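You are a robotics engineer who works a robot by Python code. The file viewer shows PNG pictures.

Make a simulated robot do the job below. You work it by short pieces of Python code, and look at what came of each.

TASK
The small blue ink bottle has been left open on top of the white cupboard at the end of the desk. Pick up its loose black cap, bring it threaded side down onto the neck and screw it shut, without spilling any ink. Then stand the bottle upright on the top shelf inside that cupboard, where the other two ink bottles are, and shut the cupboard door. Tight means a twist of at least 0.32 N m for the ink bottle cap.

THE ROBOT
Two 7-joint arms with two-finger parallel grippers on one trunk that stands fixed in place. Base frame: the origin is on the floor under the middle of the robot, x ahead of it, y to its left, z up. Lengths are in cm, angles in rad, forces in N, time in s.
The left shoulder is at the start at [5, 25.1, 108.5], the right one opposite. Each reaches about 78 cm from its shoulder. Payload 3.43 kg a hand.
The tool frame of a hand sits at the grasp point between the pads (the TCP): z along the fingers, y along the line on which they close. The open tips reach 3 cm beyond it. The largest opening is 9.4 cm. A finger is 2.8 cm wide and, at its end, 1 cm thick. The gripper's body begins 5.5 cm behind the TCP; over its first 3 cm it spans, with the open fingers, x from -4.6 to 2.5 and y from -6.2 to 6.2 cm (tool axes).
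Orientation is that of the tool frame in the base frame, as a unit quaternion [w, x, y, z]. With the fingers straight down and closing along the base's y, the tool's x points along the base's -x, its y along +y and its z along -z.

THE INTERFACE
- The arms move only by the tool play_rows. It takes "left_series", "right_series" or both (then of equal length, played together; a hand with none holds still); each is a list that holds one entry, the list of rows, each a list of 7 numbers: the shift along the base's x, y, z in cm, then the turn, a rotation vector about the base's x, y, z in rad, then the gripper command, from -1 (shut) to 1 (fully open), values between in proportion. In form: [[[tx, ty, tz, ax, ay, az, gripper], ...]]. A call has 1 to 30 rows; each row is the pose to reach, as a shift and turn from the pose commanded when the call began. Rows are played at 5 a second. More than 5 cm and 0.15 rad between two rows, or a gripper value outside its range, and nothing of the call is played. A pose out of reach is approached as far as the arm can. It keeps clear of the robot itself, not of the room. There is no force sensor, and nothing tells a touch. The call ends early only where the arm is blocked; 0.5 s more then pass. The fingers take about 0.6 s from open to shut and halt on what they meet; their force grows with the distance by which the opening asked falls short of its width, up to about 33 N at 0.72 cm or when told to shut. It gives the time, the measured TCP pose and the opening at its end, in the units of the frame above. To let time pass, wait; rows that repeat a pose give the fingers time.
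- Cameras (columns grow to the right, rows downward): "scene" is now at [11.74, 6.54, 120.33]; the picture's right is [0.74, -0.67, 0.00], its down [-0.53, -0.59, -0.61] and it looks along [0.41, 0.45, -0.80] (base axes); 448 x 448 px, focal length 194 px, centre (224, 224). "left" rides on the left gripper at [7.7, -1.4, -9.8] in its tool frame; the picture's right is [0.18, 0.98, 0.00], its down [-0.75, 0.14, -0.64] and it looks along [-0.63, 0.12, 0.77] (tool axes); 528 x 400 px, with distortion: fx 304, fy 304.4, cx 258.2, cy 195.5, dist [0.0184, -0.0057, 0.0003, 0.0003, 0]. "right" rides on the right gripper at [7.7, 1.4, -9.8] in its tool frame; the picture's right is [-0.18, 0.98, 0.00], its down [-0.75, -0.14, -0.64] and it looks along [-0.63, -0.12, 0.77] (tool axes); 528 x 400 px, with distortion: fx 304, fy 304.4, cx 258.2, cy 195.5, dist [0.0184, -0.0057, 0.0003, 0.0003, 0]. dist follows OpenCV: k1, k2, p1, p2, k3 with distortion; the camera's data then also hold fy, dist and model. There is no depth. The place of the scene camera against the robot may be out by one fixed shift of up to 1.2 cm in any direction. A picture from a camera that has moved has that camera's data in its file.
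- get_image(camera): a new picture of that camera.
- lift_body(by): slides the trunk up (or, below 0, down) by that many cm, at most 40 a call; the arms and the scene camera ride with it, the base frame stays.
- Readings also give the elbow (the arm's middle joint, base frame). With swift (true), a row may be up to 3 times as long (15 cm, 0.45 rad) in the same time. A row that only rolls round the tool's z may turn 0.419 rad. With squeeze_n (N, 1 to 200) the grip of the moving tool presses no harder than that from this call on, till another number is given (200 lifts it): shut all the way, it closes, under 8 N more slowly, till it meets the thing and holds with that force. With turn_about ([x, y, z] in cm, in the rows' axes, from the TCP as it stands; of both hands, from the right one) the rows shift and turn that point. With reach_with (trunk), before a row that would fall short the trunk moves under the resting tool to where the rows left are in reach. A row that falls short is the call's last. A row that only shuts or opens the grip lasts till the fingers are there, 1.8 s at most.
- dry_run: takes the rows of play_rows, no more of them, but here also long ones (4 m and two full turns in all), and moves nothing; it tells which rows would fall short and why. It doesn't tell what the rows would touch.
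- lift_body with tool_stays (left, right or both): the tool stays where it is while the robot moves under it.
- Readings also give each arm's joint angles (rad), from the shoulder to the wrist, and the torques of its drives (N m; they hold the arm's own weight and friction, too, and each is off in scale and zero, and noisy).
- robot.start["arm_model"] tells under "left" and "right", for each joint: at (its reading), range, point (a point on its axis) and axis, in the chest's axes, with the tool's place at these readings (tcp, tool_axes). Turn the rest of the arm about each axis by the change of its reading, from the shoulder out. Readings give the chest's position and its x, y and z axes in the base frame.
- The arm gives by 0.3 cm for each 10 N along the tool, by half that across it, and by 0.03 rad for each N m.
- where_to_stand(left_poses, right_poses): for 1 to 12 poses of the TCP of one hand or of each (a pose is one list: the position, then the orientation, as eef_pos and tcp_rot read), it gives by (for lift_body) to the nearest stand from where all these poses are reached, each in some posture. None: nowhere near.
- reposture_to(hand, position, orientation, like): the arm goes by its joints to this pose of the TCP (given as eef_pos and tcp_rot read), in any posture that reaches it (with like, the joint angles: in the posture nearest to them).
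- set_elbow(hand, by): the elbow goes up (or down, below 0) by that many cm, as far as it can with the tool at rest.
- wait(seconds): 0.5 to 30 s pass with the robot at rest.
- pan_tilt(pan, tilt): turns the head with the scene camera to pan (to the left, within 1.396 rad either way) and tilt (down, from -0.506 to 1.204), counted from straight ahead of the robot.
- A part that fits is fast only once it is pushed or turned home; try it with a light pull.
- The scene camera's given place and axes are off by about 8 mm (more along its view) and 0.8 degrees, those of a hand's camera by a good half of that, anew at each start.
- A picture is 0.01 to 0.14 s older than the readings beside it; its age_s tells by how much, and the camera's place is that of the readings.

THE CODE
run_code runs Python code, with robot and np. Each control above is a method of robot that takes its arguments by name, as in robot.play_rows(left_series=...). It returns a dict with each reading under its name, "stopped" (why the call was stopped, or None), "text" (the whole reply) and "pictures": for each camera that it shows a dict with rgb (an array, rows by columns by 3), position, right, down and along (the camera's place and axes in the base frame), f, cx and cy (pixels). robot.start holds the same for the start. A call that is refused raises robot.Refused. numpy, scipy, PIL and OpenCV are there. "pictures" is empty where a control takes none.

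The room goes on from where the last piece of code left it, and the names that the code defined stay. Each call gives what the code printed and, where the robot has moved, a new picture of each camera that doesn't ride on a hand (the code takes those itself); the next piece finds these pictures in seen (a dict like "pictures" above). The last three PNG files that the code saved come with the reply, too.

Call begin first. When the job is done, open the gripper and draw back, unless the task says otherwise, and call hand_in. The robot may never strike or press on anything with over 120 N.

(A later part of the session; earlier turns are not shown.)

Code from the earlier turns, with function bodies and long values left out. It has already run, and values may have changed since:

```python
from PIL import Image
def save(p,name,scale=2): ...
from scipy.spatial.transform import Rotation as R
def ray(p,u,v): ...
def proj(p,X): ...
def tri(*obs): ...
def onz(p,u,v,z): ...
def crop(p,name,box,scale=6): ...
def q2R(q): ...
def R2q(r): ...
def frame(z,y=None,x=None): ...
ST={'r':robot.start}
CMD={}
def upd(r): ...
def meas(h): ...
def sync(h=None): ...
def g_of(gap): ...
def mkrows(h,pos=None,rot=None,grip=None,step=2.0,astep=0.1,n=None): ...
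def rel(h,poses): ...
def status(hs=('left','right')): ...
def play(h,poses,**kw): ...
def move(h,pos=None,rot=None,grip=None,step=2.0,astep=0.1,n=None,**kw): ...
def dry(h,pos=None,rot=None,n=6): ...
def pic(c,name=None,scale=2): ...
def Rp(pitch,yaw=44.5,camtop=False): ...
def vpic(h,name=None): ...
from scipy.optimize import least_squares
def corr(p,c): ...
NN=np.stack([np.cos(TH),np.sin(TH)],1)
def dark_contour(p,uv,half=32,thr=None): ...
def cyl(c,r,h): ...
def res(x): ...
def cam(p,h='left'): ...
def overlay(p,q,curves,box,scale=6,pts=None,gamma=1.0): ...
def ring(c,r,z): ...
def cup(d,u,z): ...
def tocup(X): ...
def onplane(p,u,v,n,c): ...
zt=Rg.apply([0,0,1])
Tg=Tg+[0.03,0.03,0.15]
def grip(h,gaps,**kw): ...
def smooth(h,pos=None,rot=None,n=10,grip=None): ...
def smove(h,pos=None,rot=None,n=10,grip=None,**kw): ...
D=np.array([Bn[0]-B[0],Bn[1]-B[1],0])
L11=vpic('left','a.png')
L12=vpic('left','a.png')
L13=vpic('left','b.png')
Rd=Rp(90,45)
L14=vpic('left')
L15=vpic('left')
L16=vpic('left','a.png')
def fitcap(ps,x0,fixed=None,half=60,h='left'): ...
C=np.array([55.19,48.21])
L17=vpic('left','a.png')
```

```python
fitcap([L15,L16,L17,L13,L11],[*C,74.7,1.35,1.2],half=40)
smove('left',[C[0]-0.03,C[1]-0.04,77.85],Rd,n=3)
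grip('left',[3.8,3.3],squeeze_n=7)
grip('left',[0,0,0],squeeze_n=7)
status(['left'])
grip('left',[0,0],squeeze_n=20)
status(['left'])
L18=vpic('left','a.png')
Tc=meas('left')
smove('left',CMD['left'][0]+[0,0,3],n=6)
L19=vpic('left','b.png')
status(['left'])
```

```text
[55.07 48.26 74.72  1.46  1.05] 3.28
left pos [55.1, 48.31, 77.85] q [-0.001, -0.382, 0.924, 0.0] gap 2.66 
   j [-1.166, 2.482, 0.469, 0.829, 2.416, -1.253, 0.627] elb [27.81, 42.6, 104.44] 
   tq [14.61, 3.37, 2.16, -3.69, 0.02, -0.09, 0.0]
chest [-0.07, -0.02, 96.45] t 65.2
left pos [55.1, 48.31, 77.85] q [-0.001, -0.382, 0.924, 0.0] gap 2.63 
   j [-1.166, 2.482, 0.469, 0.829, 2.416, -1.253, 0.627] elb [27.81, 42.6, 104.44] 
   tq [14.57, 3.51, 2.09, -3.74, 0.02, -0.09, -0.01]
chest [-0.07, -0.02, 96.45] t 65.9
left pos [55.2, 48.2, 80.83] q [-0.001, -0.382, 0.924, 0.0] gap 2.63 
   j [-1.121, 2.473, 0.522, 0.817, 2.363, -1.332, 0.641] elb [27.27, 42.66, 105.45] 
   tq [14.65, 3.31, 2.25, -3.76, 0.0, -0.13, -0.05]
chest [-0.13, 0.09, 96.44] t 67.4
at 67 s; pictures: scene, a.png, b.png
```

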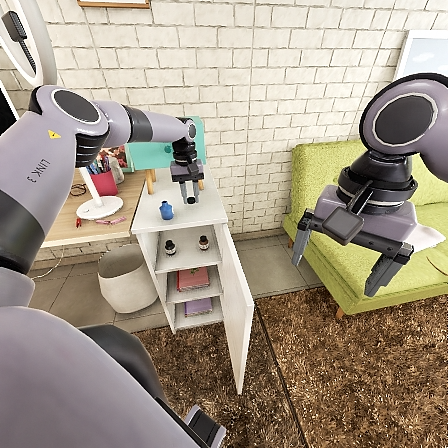

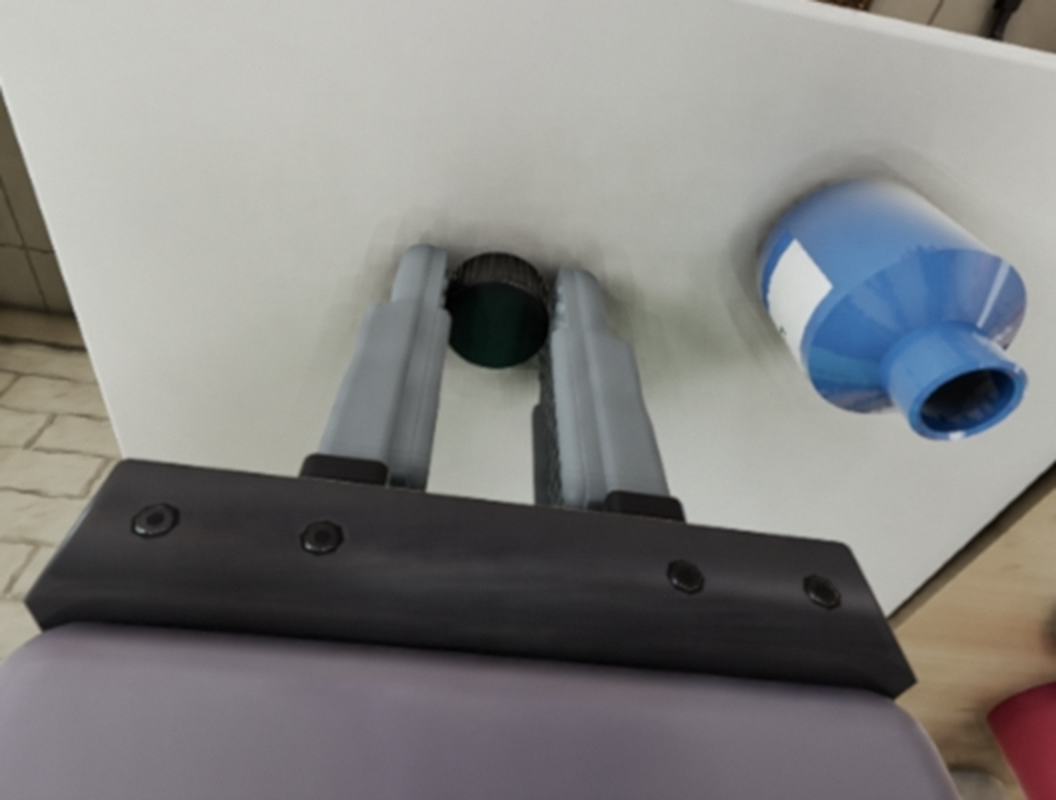

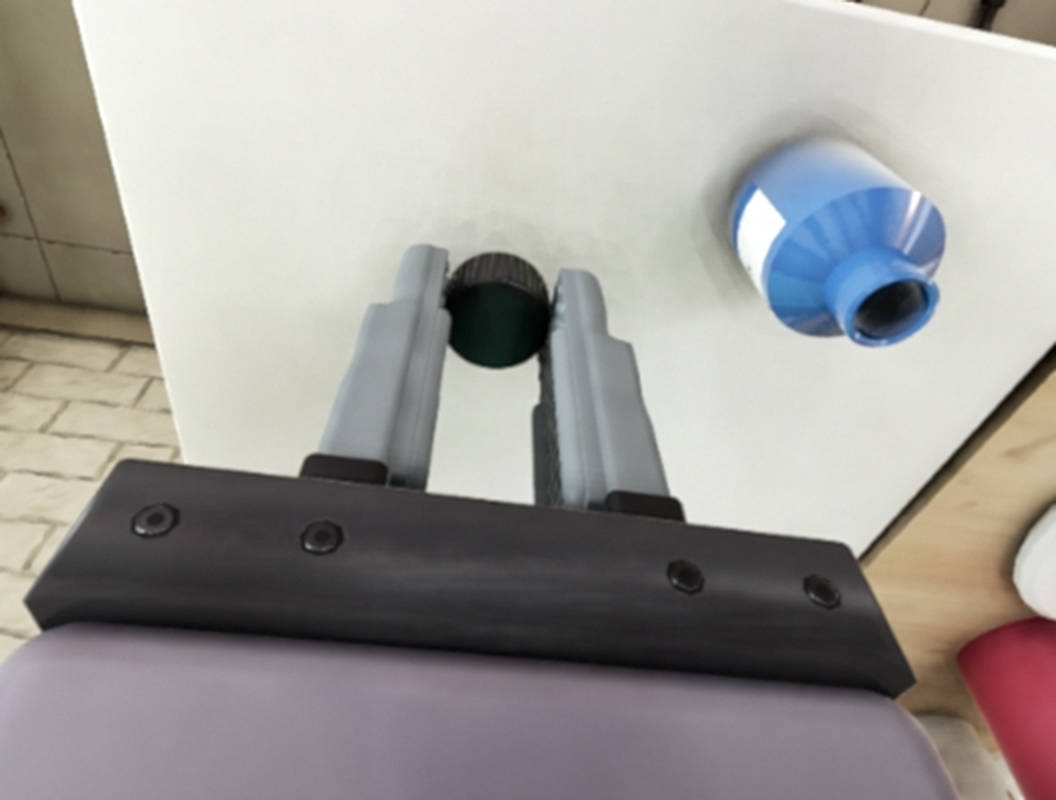

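```python
smove('left',[*C,88.5],Rd,n=8)
N0=np.array([47.2,52.0])
smove('left',[*N0,88.5],Rd,n=10)
L20=vpic('left');status(['left'])
move('left',[*N0,88.5],Rp(90,135))
L21=vpic('left');status(['left'])
Image.fromarray(np.hstack([L20['rgb'],L21['rgb']])).save('a.png')
nv=[L12,L13,L14,L15,L16,L17,L18,L19,L20,L21]
ims=[]
for p in nv:
    q=cam(p);u,v=proj(q,[*N0,80.3])[0].astype(int)
    ims.append(np.array(overlay(p,q,[ring(N0,0.92,80.3)],(u-35,v-35,u+35,v+35),4,gamma=0.7)))
Image.fromarray(np.vstack([np.hstack(ims[:5]),np.hstack(ims[5:])])).save('b.png')
```

```text
left pos [47.11, 52.12, 88.39] q [-0.001, -0.382, 0.924, 0.0] gap 2.63 
   j [-0.724, 2.211, 0.48, 1.159, 2.138, -1.468, 0.716] elb [18.42, 48.28, 109.5] 
   tq [10.69, 8.04, 3.96, -2.88, 0.07, -0.13, -0.02]
chest [-0.13, -0.03, 96.55] t 71.8
left pos [47.19, 52.11, 88.36] q [0.003, 0.925, -0.38, -0.002] gap 2.63 
   j [-0.66, 2.323, 0.248, 1.152, 2.334, -1.381, 2.213] elb [19.02, 46.55, 111.75] 
   tq [10.86, 8.14, 3.16, -3.29, -0.07, -0.01, -0.06]
chest [0.03, -0.03, 96.54] t 75.4
at 75 s; pictures: scene, a.png, b.png
```

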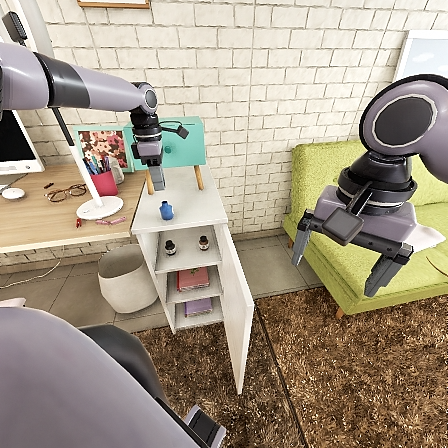

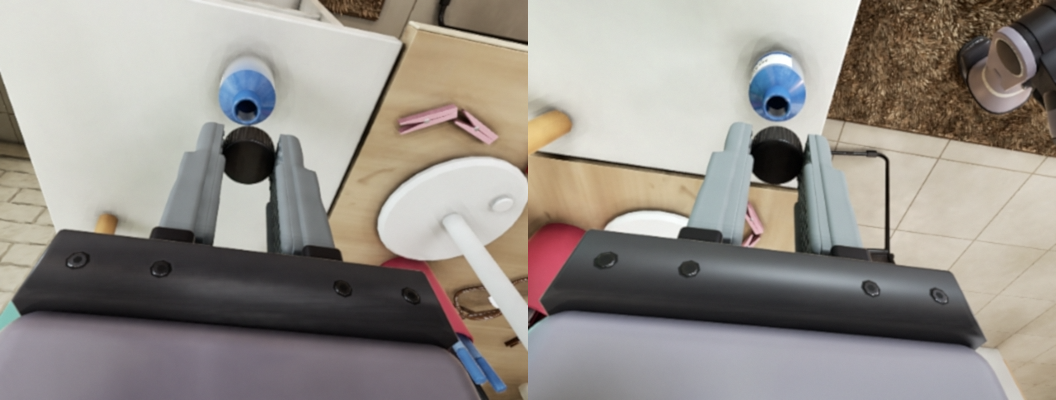

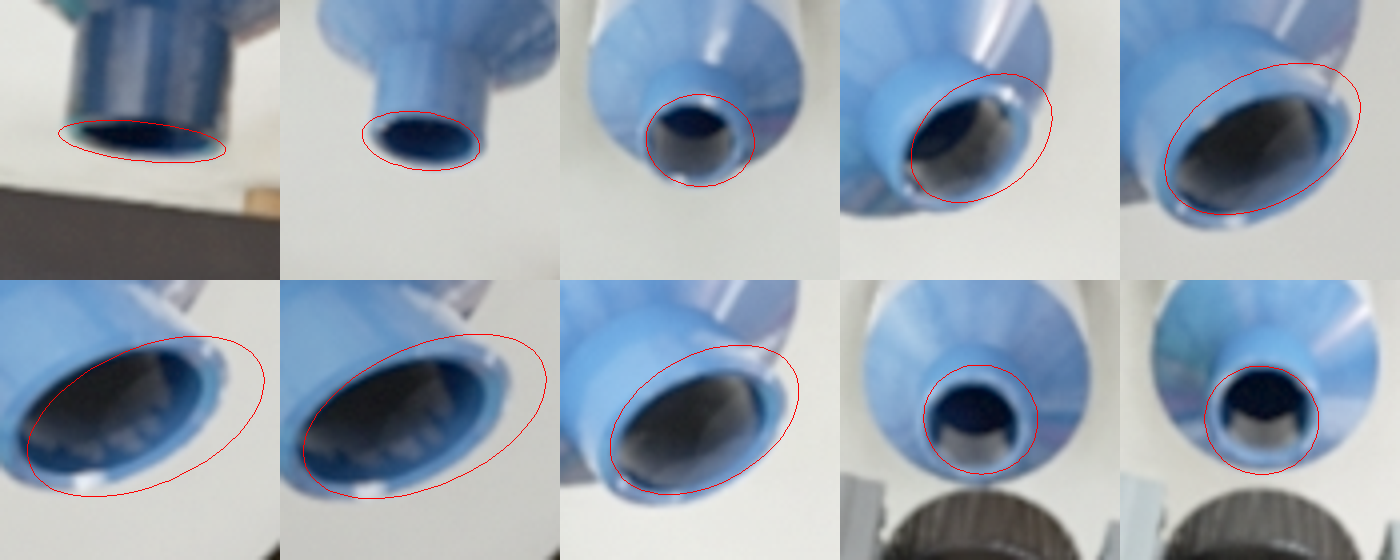

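```python
cs=[(148,138),(145,140),(132,142),(118,150),(127,152),(112,131),(110,140),(128,150),(135,143),(145,131)]
obs=[]
for p,c in zip(nv,cs):
    q=cam(p);u,v=proj(q,[*N0,80.3])[0].astype(int)
    obs.append((q,u-35+c[0]/4,v-35+c[1]/4))
print(tri(*obs));print(tri(obs[8],obs[9]));print(tri(obs[2],obs[8],obs[9],obs[0],obs[1]))
for o in obs: print(onz(*o,80.3),end=' ')
# cap in hand
p=L21;q=cam(p);t,r=p['tcp']
ims=[]
for off in ([0,0,3.2],):
    c=t+r.apply(off)
    ims.append(overlay(p,q,[ring(c,1.335,c[2]),ring(c,1.335,c[2]+1.25)],(200,110,300,200),10,gamma=0.6))
ims[0].save('a.png')
```

```text
(array([47.33, 52.04, 80.17]), [0.13, 0.13, 0.07, 0.15, 0.09, 0.1, 0.05, 0.06, 0.02, 0.16])
(array([47.3 , 51.92, 80.28]), [0.06, 0.06])
(array([47.26, 51.99, 80.23]), [0.09, 0.05, 0.12, 0.11, 0.11])
[46.99 51.84 80.3 ] [47.1  51.97 80.3 ] [47.32 51.92 80.3 ] [47.5  51.96 80.3 ] [47.34 52.04 80.3 ] [47.4  51.72 80.3 ] [47.42 51.84 80.3 ] [47.35 52.   80.3 ] [47.29 51.97 80.3 ] [47.32 51.85 80.3 ]
at 75 s; pictures: a.png
```

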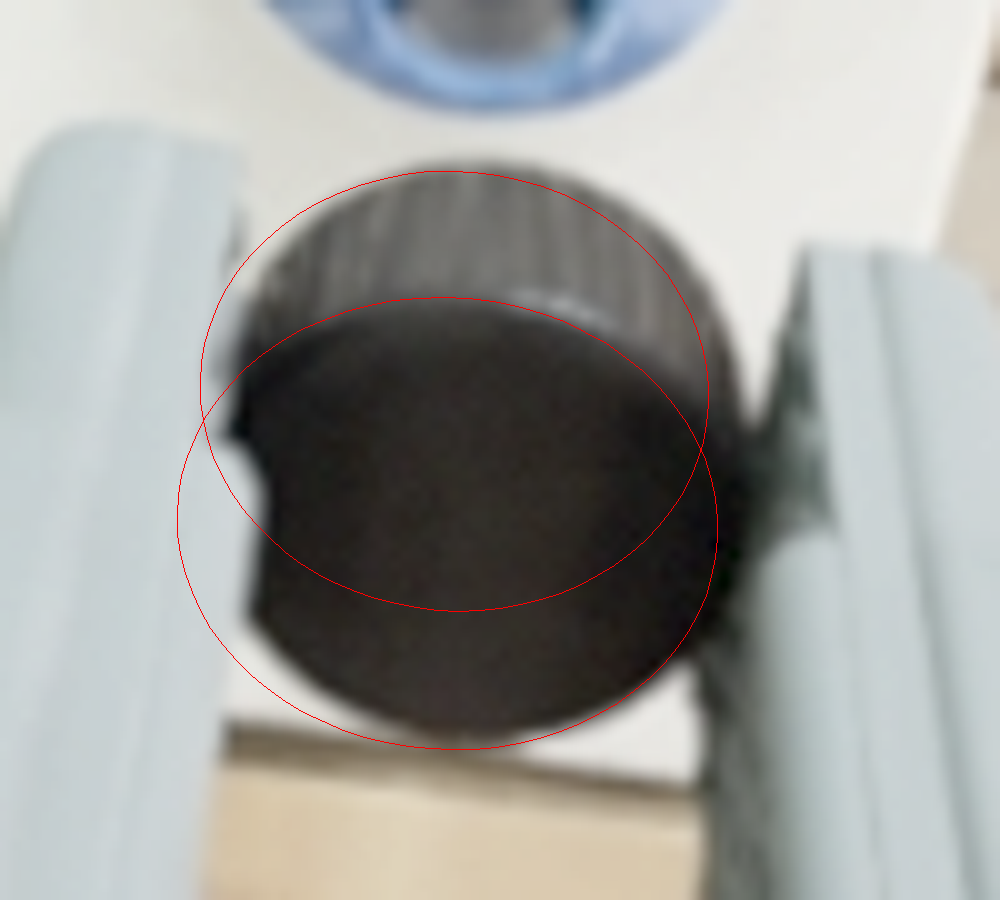

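```python
N=np.array([47.36,51.98])
R135=Rp(90,135)
smove('left',[*N,85.5],R135,n=8)
status(['left'])
L22=vpic('left')
smove('left',[*N,83.9],R135,n=6)
status(['left'])
L23=vpic('left')
Image.fromarray(np.hstack([np.array(overlay(p,cam(p),[],(180,60,320,200),5,gamma=0.7)) for p in (L22,L23)])).save('a.png')
```

```text
left pos [47.31, 52.09, 85.34] q [0.003, 0.924, -0.381, -0.002] gap 2.63 
   j [-0.714, 2.306, 0.251, 1.175, 2.323, -1.311, 2.22] elb [19.81, 46.81, 110.64] 
   tq [11.21, 7.25, 3.19, -3.16, -0.02, 0.01, 0.04]
chest [0.03, -0.03, 96.54] t 77.3
left pos [47.18, 52.05, 83.78] q [0.003, 0.924, -0.381, -0.002] gap 2.63 
   j [-0.731, 2.293, 0.248, 1.203, 2.311, -1.272, 2.232] elb [19.63, 47.14, 109.92] 
   tq [11.9, 7.26, 3.04, -3.21, -0.08, 0.04, 0.03]
chest [0.03, -0.03, 96.54] t 79.0
at 79 s; pictures: scene, a.png
```

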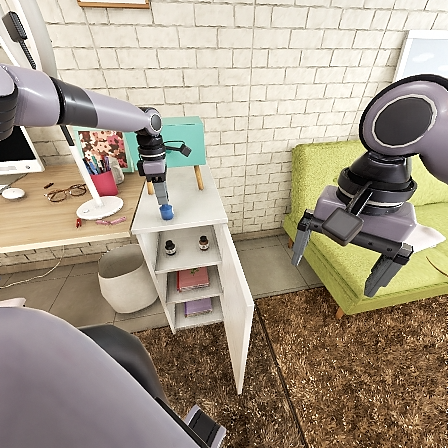

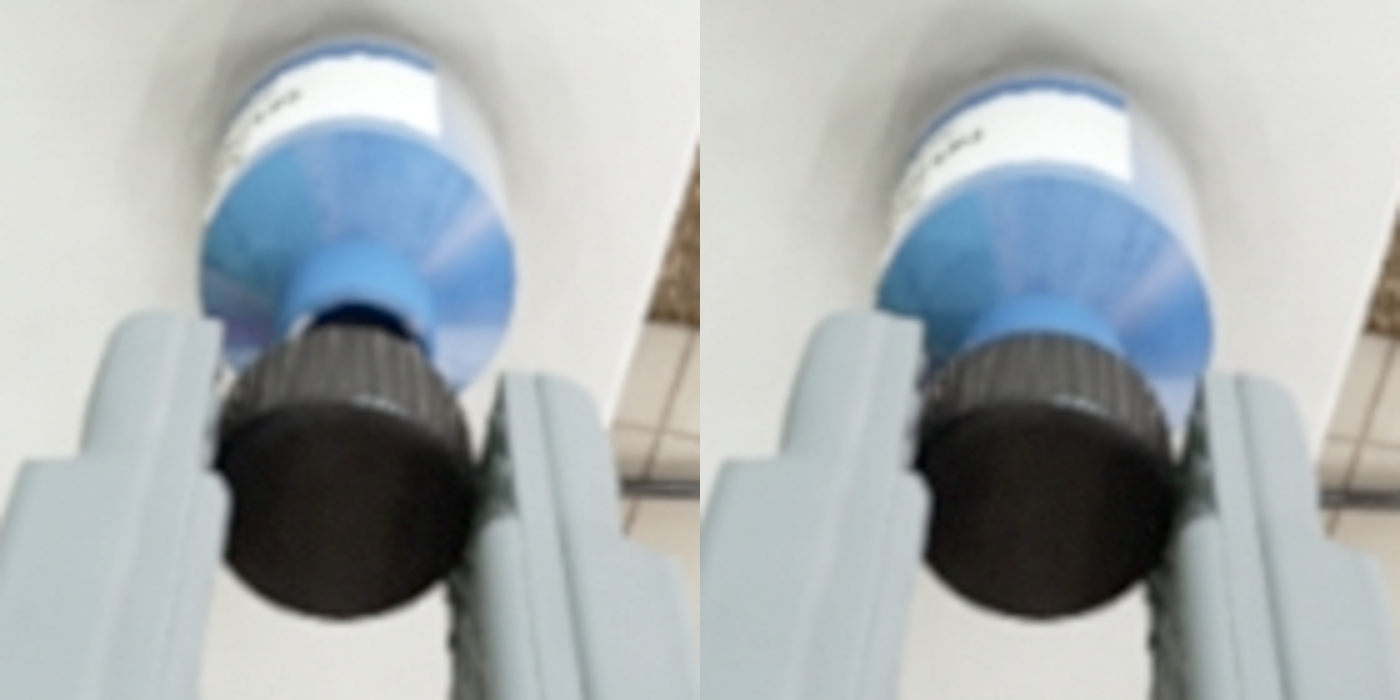

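```python
def brief(h='left'):
    r=ST['r'];print('cmd',CMD[h][0].round(2),'pos',r[h+'_eef_pos'],'gap',r[h+'_finger_gap'],'j7',r[h+'_joint angles'][6],'tq',r[h+'_joint torques'])
Nc=np.array([47.52,51.93])
smove('left',[*Nc,83.9],R135,n=3);brief()
ims=[]
for z in (83.65,83.4,83.15):
    smove('left',[*Nc,z],R135,n=2);brief()
    p=vpic('left');ims.append(np.array(overlay(p,cam(p),[],(190,60,310,200),4,gamma=0.7)))
Image.fromarray(np.hstack(ims)).save('a.png')
```

```text
cmd [47.52 51.93 83.9 ] pos [47.52, 51.87, 83.63] gap 2.63 j7 2.231 tq [12.35, 7.26, 3.08, -3.07, -0.08, -0.03, 0.03]
cmd [47.52 51.93 83.65] pos [47.48, 51.93, 83.55] gap 2.63 j7 2.231 tq [11.27, 7.03, 3.29, -3.04, -0.03, 0.01, 0.03]
cmd [47.52 51.93 83.4 ] pos [47.43, 51.94, 83.31] gap 2.63 j7 2.231 tq [12.02, 7.02, 3.01, -3.08, -0.06, 0.02, 0.03]
cmd [47.52 51.93 83.15] pos [47.52, 52.07, 83.01] gap 2.63 j7 2.231 tq [11.46, 6.95, 3.34, -3.06, -0.03, 0.0, 0.02]
at 82 s; pictures: scene, a.png
```

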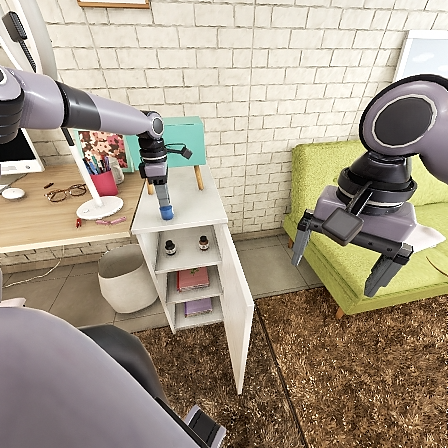

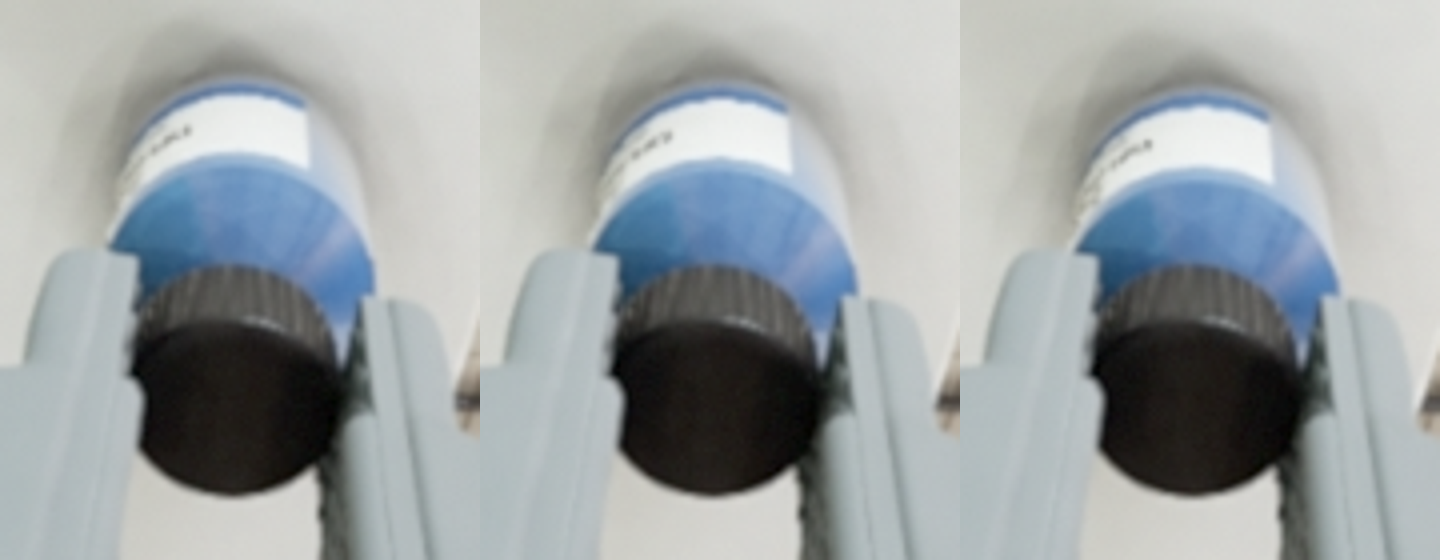

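```python
Nc=np.array([47.45,51.93])
ims=[]
for z in (83.0,82.85,82.7,82.55,82.4):
    smove('left',[*Nc,z],R135,n=2);brief()
    p=vpic('left');ims.append(np.array(overlay(p,cam(p),[],(200,60,300,200),3,gamma=0.7)))
    tq=ST['r']['left_joint torques']
    if tq[0]<9.8 or tq[3]>-2.2: break
Image.fromarray(np.hstack(ims)).save('a.png')
```

```text
cmd [47.45 51.93 83.  ] pos [47.32, 52.01, 82.86] gap 2.63 j7 2.234 tq [11.06, 7.13, 3.24, -3.35, -0.01, -0.06, -0.02]
cmd [47.45 51.93 82.85] pos [47.41, 52.04, 82.64] gap 2.63 j7 2.234 tq [11.54, 7.16, 3.4, -3.3, -0.01, -0.01, 0.0]
cmd [47.45 51.93 82.7 ] pos [47.4, 51.96, 82.71] gap 2.63 j7 2.236 tq [10.27, 7.77, 3.42, -2.84, 0.24, 0.08, 0.03]
cmd [47.45 51.93 82.55] pos [47.4, 51.96, 82.7] gap 2.63 j7 2.236 tq [10.0, 6.58, 3.13, -2.36, 0.25, 0.18, -0.04]
cmd [47.45 51.93 82.4 ] pos [47.42, 51.93, 82.71] gap 2.63 j7 2.238 tq [8.04, 6.99, 3.15, -1.64, 0.57, 0.49, 0.0]
at 85 s; pictures: scene, a.png
```

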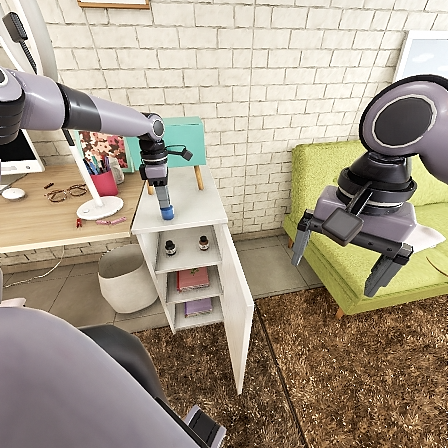

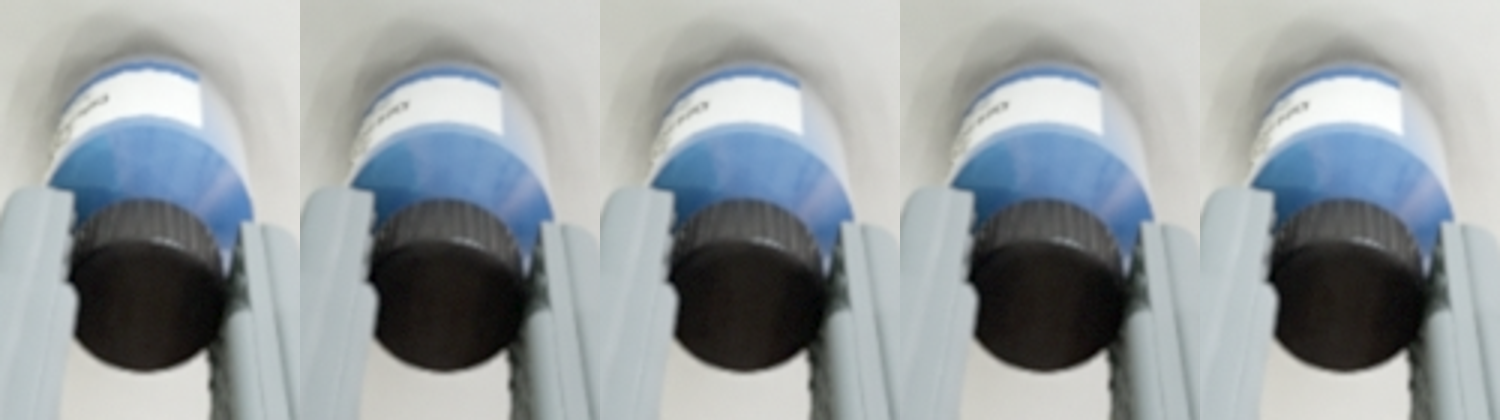

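```python
yaw=135;ims=[]
smove('left',[*Nc,82.52],R135,n=2);brief()
for k in range(4):
    yaw-=30
    move('left',[*Nc,82.52-0.02*(k+1)],Rp(90,yaw),astep=0.1);brief()
    p=vpic('left');ims.append(np.array(overlay(p,cam(p),[],(190,60,310,200),3,gamma=0.7)))
Image.fromarray(np.hstack(ims)).save('a.png')
```

```text
cmd [47.45 51.93 82.52] pos [47.43, 51.92, 82.71] gap 2.63 j7 2.238 tq [10.73, 6.56, 2.92, -2.21, 0.31, 0.12, -0.06]
cmd [47.45 51.93 82.5 ] pos [47.5, 51.98, 82.63] gap 2.63 j7 1.745 tq [8.96, 6.14, 2.83, -2.37, -0.07, -0.05, -0.07]
cmd [47.45 51.93 82.48] pos [47.48, 51.96, 82.6] gap 2.63 j7 1.243 tq [9.02, 6.7, 2.8, -2.7, -0.33, 0.22, -0.06]
cmd [47.45 51.93 82.46] pos [47.43, 51.94, 82.55] gap 2.63 j7 0.749 tq [8.68, 6.72, 2.7, -1.68, -0.22, -0.12, -0.07]
cmd [47.45 51.93 82.44] pos [47.4, 51.95, 82.52] gap 2.63 j7 0.237 tq [8.7, 6.17, 3.04, -2.06, -0.45, 0.23, -0.07]
at 92 s; pictures: scene, a.png
```

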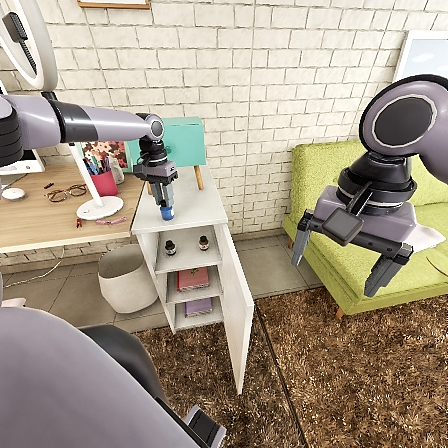

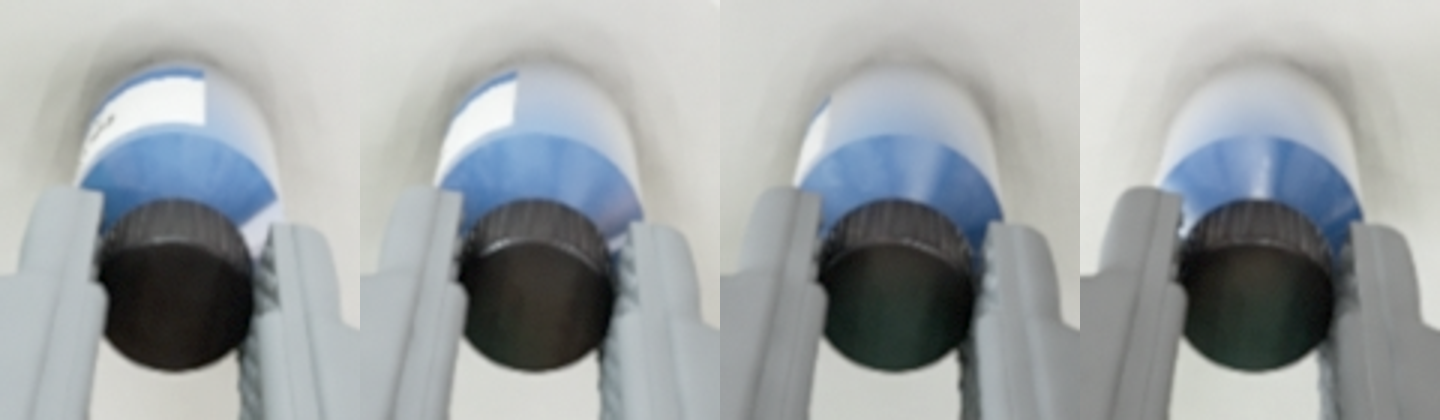

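```python
ims=[];zc=82.44
for k in range(5):
    yaw-=30;zc-=0.04
    ok=move('left',[*Nc,zc],Rp(90,yaw),astep=0.1);brief()
    p=vpic('left');ims.append(np.array(overlay(p,cam(p),[],(190,60,310,200),2,gamma=0.7)))
    if not ok or ST['r']['left_joint torques'][6]<-0.3: break
Image.fromarray(np.hstack(ims)).save('a.png');save(p,'b.png');print(yaw)
```

```text
cmd [47.45 51.93 82.4 ] pos [47.36, 51.91, 82.43] gap 2.63 j7 -0.272 tq [9.6, 5.97, 3.54, -2.11, -0.3, 0.1, -0.07]
cmd [47.45 51.93 82.36] pos [47.33, 52.13, 82.49] gap 2.63 j7 -0.792 tq [10.18, 5.8, 3.72, -1.0, 0.07, -0.06, -0.05]
cmd [47.45 51.93 82.32] pos [47.41, 51.8, 82.46] gap 2.63 j7 -1.307 tq [10.06, 5.33, 3.5, -0.9, -0.08, -0.06, -0.07]
cmd [47.45 51.93 82.28] pos [47.4, 51.94, 82.47] gap 2.63 j7 -1.826 tq [8.67, 6.06, 3.25, -1.9, -0.5, 0.21, -0.09]
cmd [47.45 51.93 82.24] pos [47.46, 51.98, 82.54] gap 2.63 j7 -2.351 tq [9.15, 5.26, 2.95, -0.62, 0.01, -0.33, -0.07]
-135
at 100 s; pictures: scene, a.png, b.png
```

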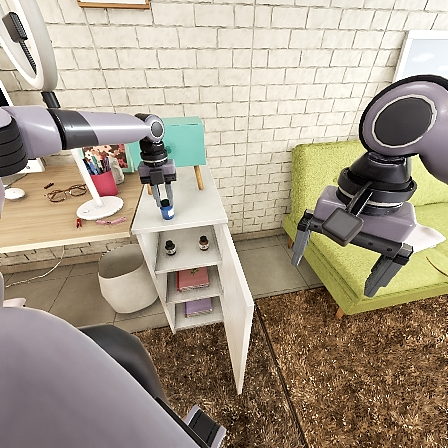

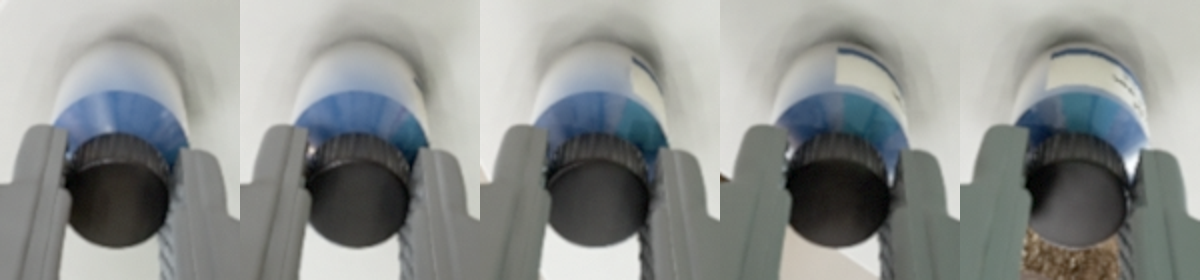

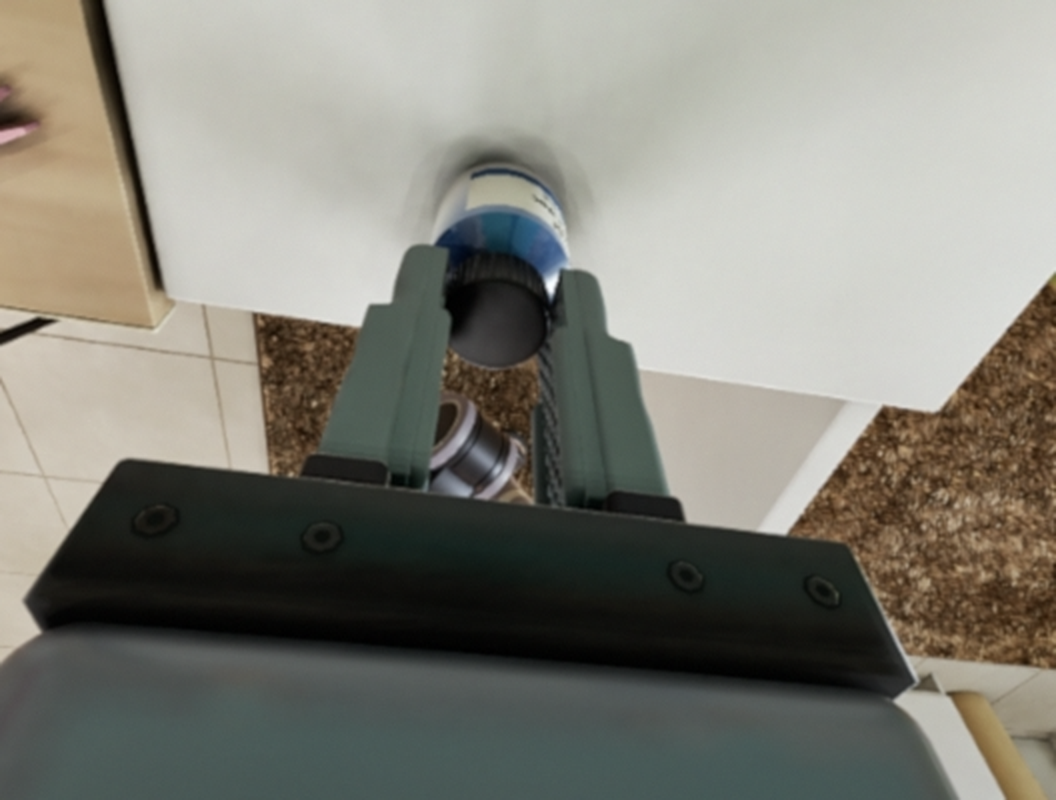

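```python
Rm=Rp(90,-135)
pa=vpic('left')
smove('left',[*Nc,83.15],Rm,n=5);brief()
pb=vpic('left')
smove('left',[*Nc,82.55],Rm,n=5);brief()
pc=vpic('left')
Image.fromarray(np.hstack([np.array(overlay(p,cam(p),[],(190,60,310,200),4,gamma=0.7)) for p in (pa,pb,pc)])).save('a.png')
```

```text
cmd [47.45 51.93 83.15] pos [47.39, 52.06, 83.03] gap 2.63 j7 -2.361 tq [11.83, 6.81, 4.57, -1.58, -0.08, 0.03, 0.01]
cmd [47.45 51.93 82.55] pos [47.41, 52.01, 82.52] gap 2.63 j7 -2.356 tq [11.45, 6.15, 4.65, -1.59, -0.01, -0.02, -0.01]
at 102 s; pictures: scene, a.png
```

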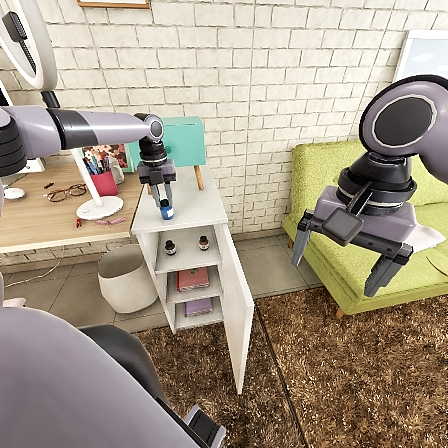

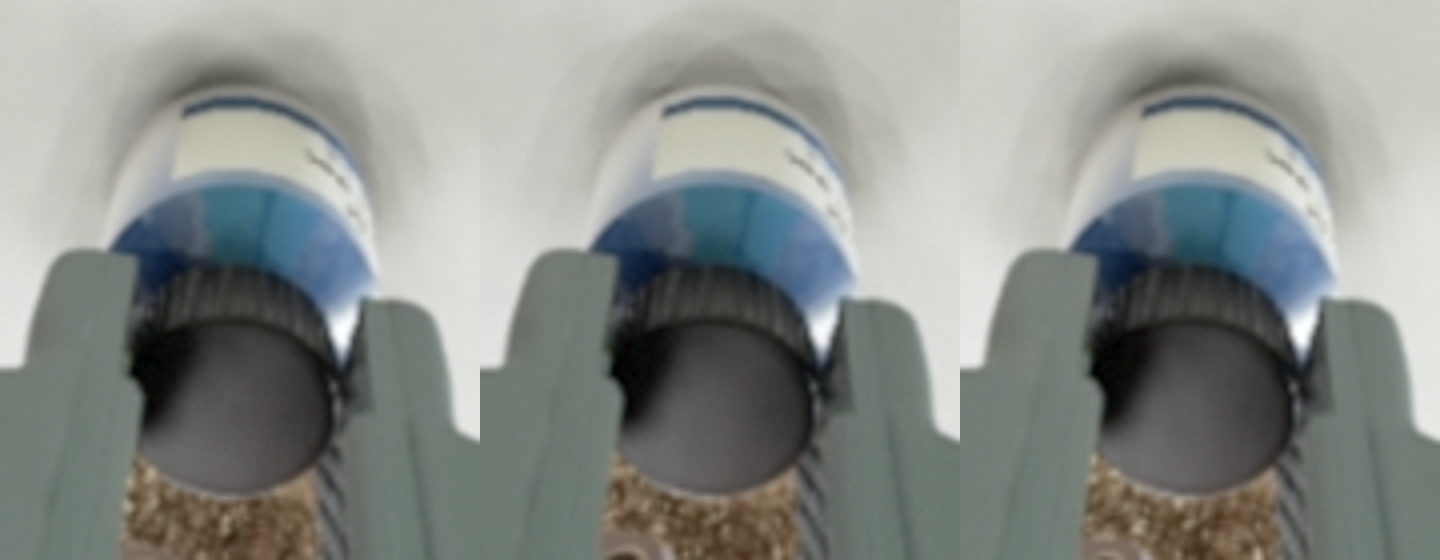

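```python
sync('right')
RH=Rp(0,45);PH_=np.array([44,12,91.])
dry('right',PH_,RH,n=8)
print(robot.where_to_stand(left_poses=[[45,13,97,*R2q(Rp(90,45))],[45,13,97,*R2q(Rp(90,-90))]],right_poses=[[*PH_,*R2q(RH)]])['text'])
```

```text
right hand would fall short: row 7, 8 (row 7: joint 5 at its end (1 is at the shoulder); short by 0.4 cm and 0.087 rad; another posture of the arm reaches the last pose; with reach_with the robot looks for a place from which the rows are in reach)
by: 10.0
at 102 s; pictures: scene
```

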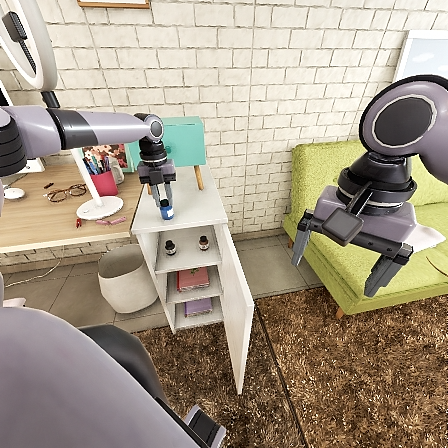

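```python
AM=robot.start['arm_model']
def fk(h,q,chest=None):
    m=AM[h];Rt=np.eye(3);t=np.zeros(3);pts=[]
    for i in range(7):
        ax=np.array(m['axis'][i]);ax/=np.linalg.norm(ax);pt=np.array(m['point'][i])
        pts.append(Rt@pt+t)
        Ri=R.from_rotvec(ax*(q[i]-m['at'][i])).as_matrix()
        t=t+Rt@(pt-Ri@pt);Rt=Rt@Ri
    c=np.array(ST['r']['chest position'] if chest is None else chest)
    return Rt@np.array(m['tcp'])+t+c,R.from_matrix(Rt@np.array(m['tool_axes']).T),np.array(pts)+c
for h in ('left','right'):
    p,r,pts=fk(h,ST['r'][h+'_joint angles']);print(p.round(2),meas(h)[0],(r*meas(h)[1].inv()).magnitude(),pts[3].round(1))
def iks(h,pos,rot,chest=None,n=60,seed=0,show=12):
    rg=np.array(AM[h]['range']);rng=np.random.default_rng(seed);out=[]
    def rs(q):
        p,r,_=fk(h,q,chest);return np.r_[p-pos,30*(r*rot.inv()).as_rotvec()]
    for k in range(n):
        f=least_squares(rs,rng.uniform(rg[:,0],rg[:,1]),bounds=(rg[:,0],rg[:,1]),max_nfev=40)
        if f.cost<0.01: out.append((np.min(np.minimum(f.x-rg[:,0],rg[:,1]-f.x)),f.x,fk(h,f.x,chest)[2][3]))
    out.sort(key=lambda o:-o[0])
    for o in out[:show]: print(round(o[0],2),o[1].round(2),'elb',o[2].round(0))
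    return out
o=iks('right',PH_,RH,n=40)
print();o2=iks('right',PH_,Rp(0,45,True),n=30)
status(['right'])
```

```text
[47.42 52.02 82.48] [47.41 52.01 82.52] 0.0020492159472696226 [ 18.8  50.2 104.9]
[40.16  4.46 89.08] [40.03  4.49 88.94] 0.0019781199359153096 [ 34.6 -22.5  99.4]
0.52 [ 1.45  0.23 -1.65  1.99 -0.19 -0.98  1.63] elb [ 34. -30.  93.]
0.52 [ 1.19  0.22 -1.42  1.99 -0.17 -0.94  1.32] elb [ 32. -30.  86.]
0.52 [ 1.18  0.22 -1.42  1.99 -0.17 -0.93  1.31] elb [ 32. -30.  86.]
0.52 [ 0.94  0.16 -1.2   1.99 -0.13 -0.9   0.99] elb [ 29. -28.  80.]
0.52 [ 0.86  0.12 -1.13  1.99 -0.12 -0.88  0.88] elb [ 28. -27.  78.]
0.51 [ 0.83  0.11 -1.1   1.99 -0.11 -0.88  0.83] elb [ 28. -27.  77.]
0.47 [ 0.75  0.07 -1.04  1.99 -0.09 -0.87  0.72] elb [ 26. -25.  75.]
0.42 [ 0.68  0.02 -0.97  1.99 -0.07 -0.86  0.6 ] elb [ 25. -24.  74.]
0.38 [ 0.63 -0.02 -0.93  1.99 -0.05 -0.86  0.52] elb [ 23. -23.  73.]
0.14 [ 0.36 -0.26 -0.72  1.99  0.04 -0.86  0.03] elb [ 17. -16.  71.]
0.04 [ 0.28 -0.36 -0.66  1.99  0.07 -0.86 -0.14] elb [ 14. -14.  71.]

0.52 [ 1.32  0.23 -1.54  1.99 -0.18 -0.96 -1.66] elb [ 34. -30.  89.]
0.52 [ 1.2   0.22 -1.43  1.99 -0.17 -0.94 -1.81] elb [ 33. -30.  86.]
0.52 [ 1.13  0.21 -1.37  1.99 -0.16 -0.93 -1.89] elb [ 32. -30.  84.]
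0.52 [ 1.08  0.2  -1.33  1.99 -0.16 -0.92 -1.96] elb [ 31. -29.  83.]
0.21 [ 2.26 -0.17 -2.35  1.99 -0.12 -1.14 -0.44] elb [ 28. -19. 114.]
0.01 [ 0.28 -0.36 -0.66  1.99  0.07 -0.86  2.99] elb [ 14. -13.  71.]
right pos [40.03, 4.49, 88.94] q [0.0, 0.0, 1.0, 0.0] gap 9.38 
   j [1.646, -0.023, -1.272, 1.403, -1.545, 1.874, -1.7] elb [34.57, -22.55, 99.18] 
   tq [18.62, -0.27, 5.5, -2.17, -0.12, -0.02, -0.05]
chest [0.04, -0.02, 96.56] t 102.5
at 102 s; pictures: none, as the robot has not moved
```

```python
def sweep(h,q1,n=8):
    q0=np.array(ST['r'][h+'_joint angles'])
    for s in np.linspace(0,1,n+1):
        p,r,pts=fk(h,q0+(np.array(q1)-q0)*s)
        print('tip',(p+r.apply([0,0,3])).round(0),'cam',(p+r.apply([7.7,0,-9.8])).round(0),'wrist',pts[5].round(0),'elb',pts[3].round(0))
q1=[1.45,0.23,-1.65,1.99,-0.19,-0.98,1.63]
sweep('right',q1)
r=upd(robot.reposture_to(hand='right',position=list(map(float,PH_)),orientation=R2q(RH),like=q1));print(r['stopped'])
sync('right');status()
```

```text
tip [40.  4. 86.] cam [32.  4. 99.] wrist [ 40.   4. 108.] elb [ 35. -23.  99.]
tip [36. 11. 85.] cam [31.  9. 99.] wrist [ 39.   4. 106.] elb [ 35. -23.  99.]
tip [32. 16. 87.] cam [ 31.  13. 101.] wrist [ 38.   4. 104.] elb [ 35. -24.  98.]
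tip [30. 20. 90.] cam [ 34.  14. 103.] wrist [ 37.   3. 101.] elb [ 35. -25.  97.]
tip [30. 23. 94.] cam [ 38.  14. 103.] wrist [36.  2. 99.] elb [ 35. -26.  96.]
tip [32. 23. 97.] cam [41. 12. 99.] wrist [35.  2. 97.] elb [ 35. -27.  95.]
tip [37. 22. 98.] cam [42.  9. 94.] wrist [34.  1. 95.] elb [ 35. -28.  94.]
tip [42. 19. 96.] cam [40.  7. 88.] wrist [32. -0. 93.] elb [ 34. -29.  94.]
tip [46. 14. 91.] cam [37.  5. 83.] wrist [31. -1. 91.] elb [ 34. -30.  93.]
None
left pos [47.41, 52.01, 82.51] q [0.001, 0.924, 0.383, -0.001] gap 2.63 
   j [-0.935, 2.094, 0.712, 1.21, 1.96, -1.419, -2.356] elb [18.7, 50.24, 105.1] 
   tq [11.82, 6.8, 4.69, -1.84, -0.03, -0.09, 0.0]
right pos [44.12, 12.03, 91.0] q [0.655, -0.269, 0.653, 0.27] gap 9.38 
   j [1.517, 0.223, -1.723, 1.988, -0.202, -0.997, 1.724] elb [34.51, -29.72, 94.73] 
   tq [17.26, -1.2, 6.43, -1.48, -1.35, -0.15, -0.08]
chest [-0.09, 0.05, 96.84] t 106.9
at 107 s; pictures: scene
```

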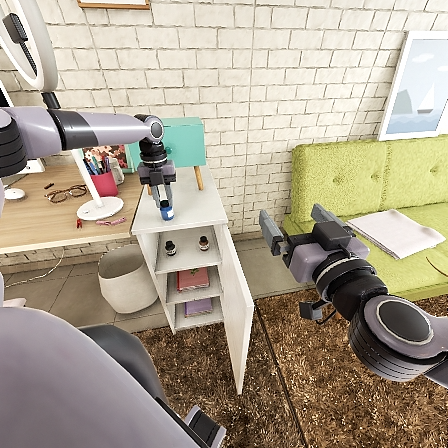

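```python
grip('left',[0,0],squeeze_n=28)
smove('left',[*Nc,85.5],Rm,n=6);brief()
for y in (-45,45,100):
    move('left',[*Nc,85.5],Rp(90,y),astep=0.12);brief()
smove('left',[*Nc,92],n=8);brief()
L24=vpic('left','a.png')
dry('left',[51,19,96.9],Rp(90,45),n=8)
dry('left',[45,13,96.9],Rp(90,45),n=8)
status()
```

```text
cmd [47.45 51.93 85.5 ] pos [47.41, 52.05, 85.34] gap 2.62 j7 -2.365 tq [11.97, 7.65, 4.76, -2.22, 0.06, -0.13, -0.05]
cmd [47.45 51.93 85.5 ] pos [47.4, 51.87, 85.38] gap 2.62 j7 -0.812 tq [12.0, 7.16, 4.17, -2.15, 0.03, 0.0, 0.01]
cmd [47.45 51.93 85.5 ] pos [47.37, 51.82, 85.41] gap 2.62 j7 0.698 tq [11.16, 8.03, 3.83, -3.3, 0.1, -0.2, -0.04]
cmd [47.45 51.93 85.5 ] pos [47.43, 52.04, 85.3] gap 2.62 j7 1.602 tq [12.3, 8.29, 3.12, -3.92, 0.1, -0.07, -0.01]
cmd [47.45 51.93 92.  ] pos [47.58, 51.94, 91.83] gap 2.62 j7 1.585 tq [12.22, 8.34, 3.25, -3.58, 0.04, -0.14, -0.03]
left hand would fall short: row 8 (row 8: joint 1, 2 at its end (1 is at the shoulder); short by 3.9 cm and 0.105 rad; another posture of the arm reaches the last pose; with reach_with the robot looks for a place from which the rows are in reach)
left hand would fall short: row 8 (row 8: joint 2 at its end (1 is at the shoulder); short by 4.7 cm and 0.105 rad; another posture of the arm reaches the last pose; with reach_with the robot looks for a place from which the rows are in reach)
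left pos [47.58, 51.94, 91.83] q [0.002, 0.766, -0.643, 0.0] gap 2.62 
   j [-0.653, 2.344, 0.305, 1.072, 2.327, -1.482, 1.585] elb [19.37, 46.01, 112.05] 
   tq [12.22, 8.34, 3.25, -3.58, 0.04, -0.14, -0.03]
right pos [44.11, 12.04, 90.98] q [0.654, -0.271, 0.652, 0.271] gap 9.38 
   j [1.52, 0.223, -1.719, 1.988, -0.197, -0.995, 1.721] elb [34.27, -29.79, 94.55] 
   tq [17.17, -1.25, 6.13, -1.43, -1.35, -0.18, -0.04]
chest [0.01, 0.02, 96.6] t 119.4
at 119 s; pictures: scene, a.png
```

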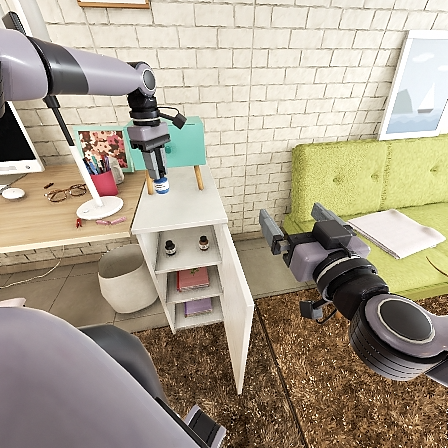

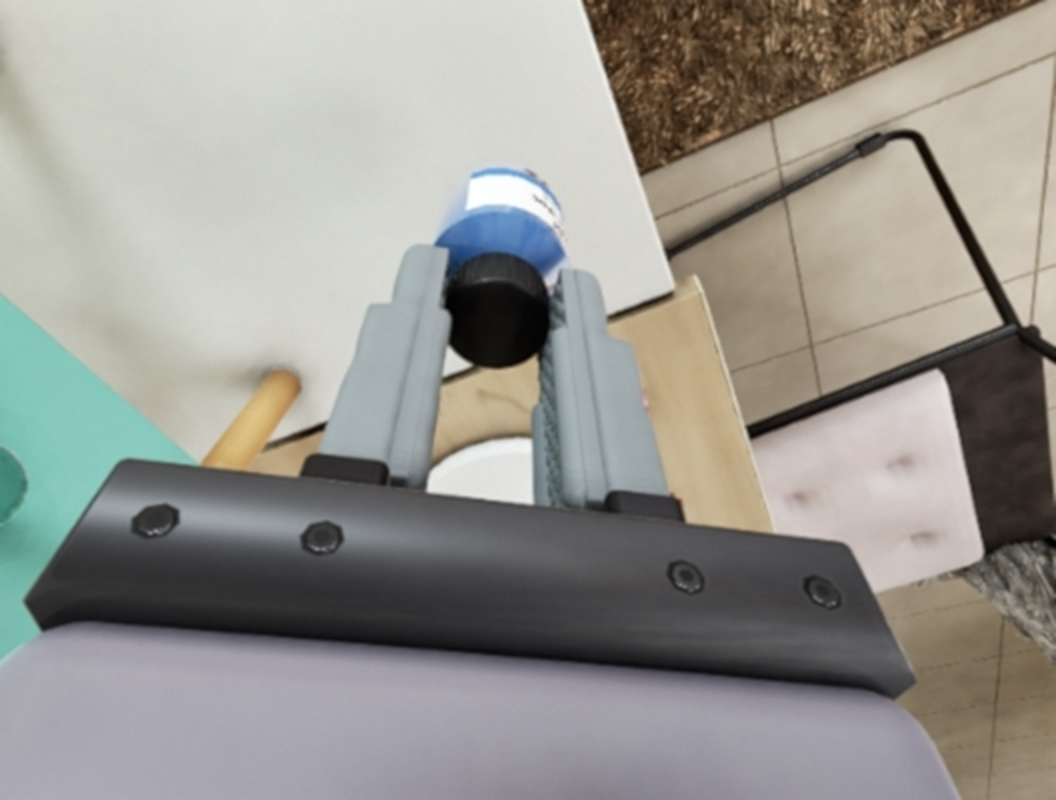

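```python
for P_ in ([45,13,97],[42,26,97],[47.5,52,92]):
    print(P_);o=iks('left',np.array(P_),Rp(90,45),n=30,show=14)
for P_ in ([42,26,97],[44,30,95],[40,28,95]):
    print(P_,end=' ');dry('left',P_,Rp(90,45),n=8)
for P_,y in (([41,24,91],55),([43.3,29,89],55),([39.3,27,89],60)):
    print(P_,end=' ');dry('right',P_,Rp(0,y),n=8)
```

```text
[45, 13, 97]
0.34 [ 2.18  0.44 -1.8   1.47 -1.03  1.67 -1.36] elb [ 28.  36. 112.]
0.29 [ 2.12  0.45 -1.72  1.47  2.05 -1.72  1.81] elb [ 29.  36. 111.]
0.12 [ 2.57  0.21 -2.44  1.47  2.63 -1.35  1.46] elb [ 22.  30. 121.]
0.1 [ 1.9   0.45 -1.4   1.47  1.85 -1.91  1.88] elb [ 31.  36. 106.]
0.08 [ 1.88  0.44 -1.36  1.47  1.83 -1.93  1.89] elb [ 31.  36. 105.]
0.04 [ 1.84  0.44 -1.3   1.48 -1.35  1.96 -1.24] elb [ 32.  36. 104.]
0.03 [ 1.83  0.43 -1.29  1.47  1.79 -1.97  1.9 ] elb [ 32.  36. 104.]
0.03 [ 1.83  0.43 -1.28  1.47  1.78 -1.98  1.91] elb [ 32.  36. 104.]
0.02 [ 1.82  0.43 -1.27  1.48 -1.37  1.99 -1.23] elb [ 32.  36. 104.]
[42, 26, 97]
0.35 [ 2.4   0.79 -2.05  1.69 -1.01  1.66 -1.57] elb [ 21.  45. 112.]
0.12 [-1.03  2.29  1.49  1.7   1.97 -1.85  1.67] elb [ 23.  46. 107.]
0.07 [ 1.97  0.85 -1.46  1.69  1.9  -1.94  1.71] elb [ 24.  46. 105.]
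0.05 [ 1.94  0.84 -1.41  1.69  1.89 -1.96  1.72] elb [ 25.  46. 104.]
0.01 [-0.44  2.55  0.61  1.69 -0.72  1.42 -1.77] elb [ 17.  41. 119.]
0.01 [ 1.87  0.84 -1.33  1.69  1.85 -2.    1.73] elb [ 25.  46. 103.]
0.0 [-0.44  2.56  0.6   1.69  2.43 -1.42  1.36] elb [ 17.  40. 119.]
0.0 [ 1.87  0.84 -1.32  1.7  -1.29  2.   -1.41] elb [ 25.  46. 103.]
[47.5, 52, 92]
0.37 [-0.78  2.18  0.72  1.08  2.02 -1.63  0.73] elb [ 19.  49. 108.]
0.3 [-0.69  2.27  0.47  1.08 -0.95  1.54 -2.46] elb [ 19.  47. 111.]
0.25 [ 2.3   0.16  2.29  1.08 -2.62 -1.37 -0.05] elb [ 28.  31. 115.]
0.18 [ 2.04  1.06 -1.81  1.08  1.69 -1.83  0.79] elb [ 20.  50. 103.]
0.13 [ 2.34  0.21  2.39  1.08 -2.73 -1.34  0.01] elb [ 27.  33. 116.]
0.1 [-0.62  2.46  0.07  1.08 -0.6   1.39 -2.61] elb [ 20.  44. 114.]
0.08 [ 1.85  1.07 -1.48  1.08  1.53 -1.92  0.8 ] elb [ 20.  50. 101.]
0.05 [ 1.77  1.07 -1.36  1.08  1.47 -1.96  0.79] elb [ 21.  50. 100.]
0.04 [ 1.77  1.06 -1.35  1.08  1.47 -1.96  0.79] elb [ 21.  50. 100.]
0.02 [ 1.72  1.06 -1.26  1.08  1.42 -1.99  0.79] elb [ 21.  50. 100.]
0.02 [2.21 0.09 2.1  1.09 0.74 1.44 2.98] elb [ 29.  29. 113.]
0.01 [2.21 0.1  2.12 1.08 0.72 1.44 2.99] elb [ 29.  30. 113.]
0.01 [ 1.69  1.05 -1.22  1.08  1.4  -2.    0.79] elb [21. 50. 99.]
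0.0 [ 2.41  0.91 -2.57  1.08 -1.03  1.58 -2.43] elb [ 19.  48. 110.]
[42, 26, 97] every row is in reach
[44, 30, 95] every row is in reach
[40, 28, 95] every row is in reach
[41, 24, 91] every row is in reach
[43.3, 29, 89] every row is in reach
[39.3, 27, 89] every row is in reach
at 119 s; pictures: scene
```

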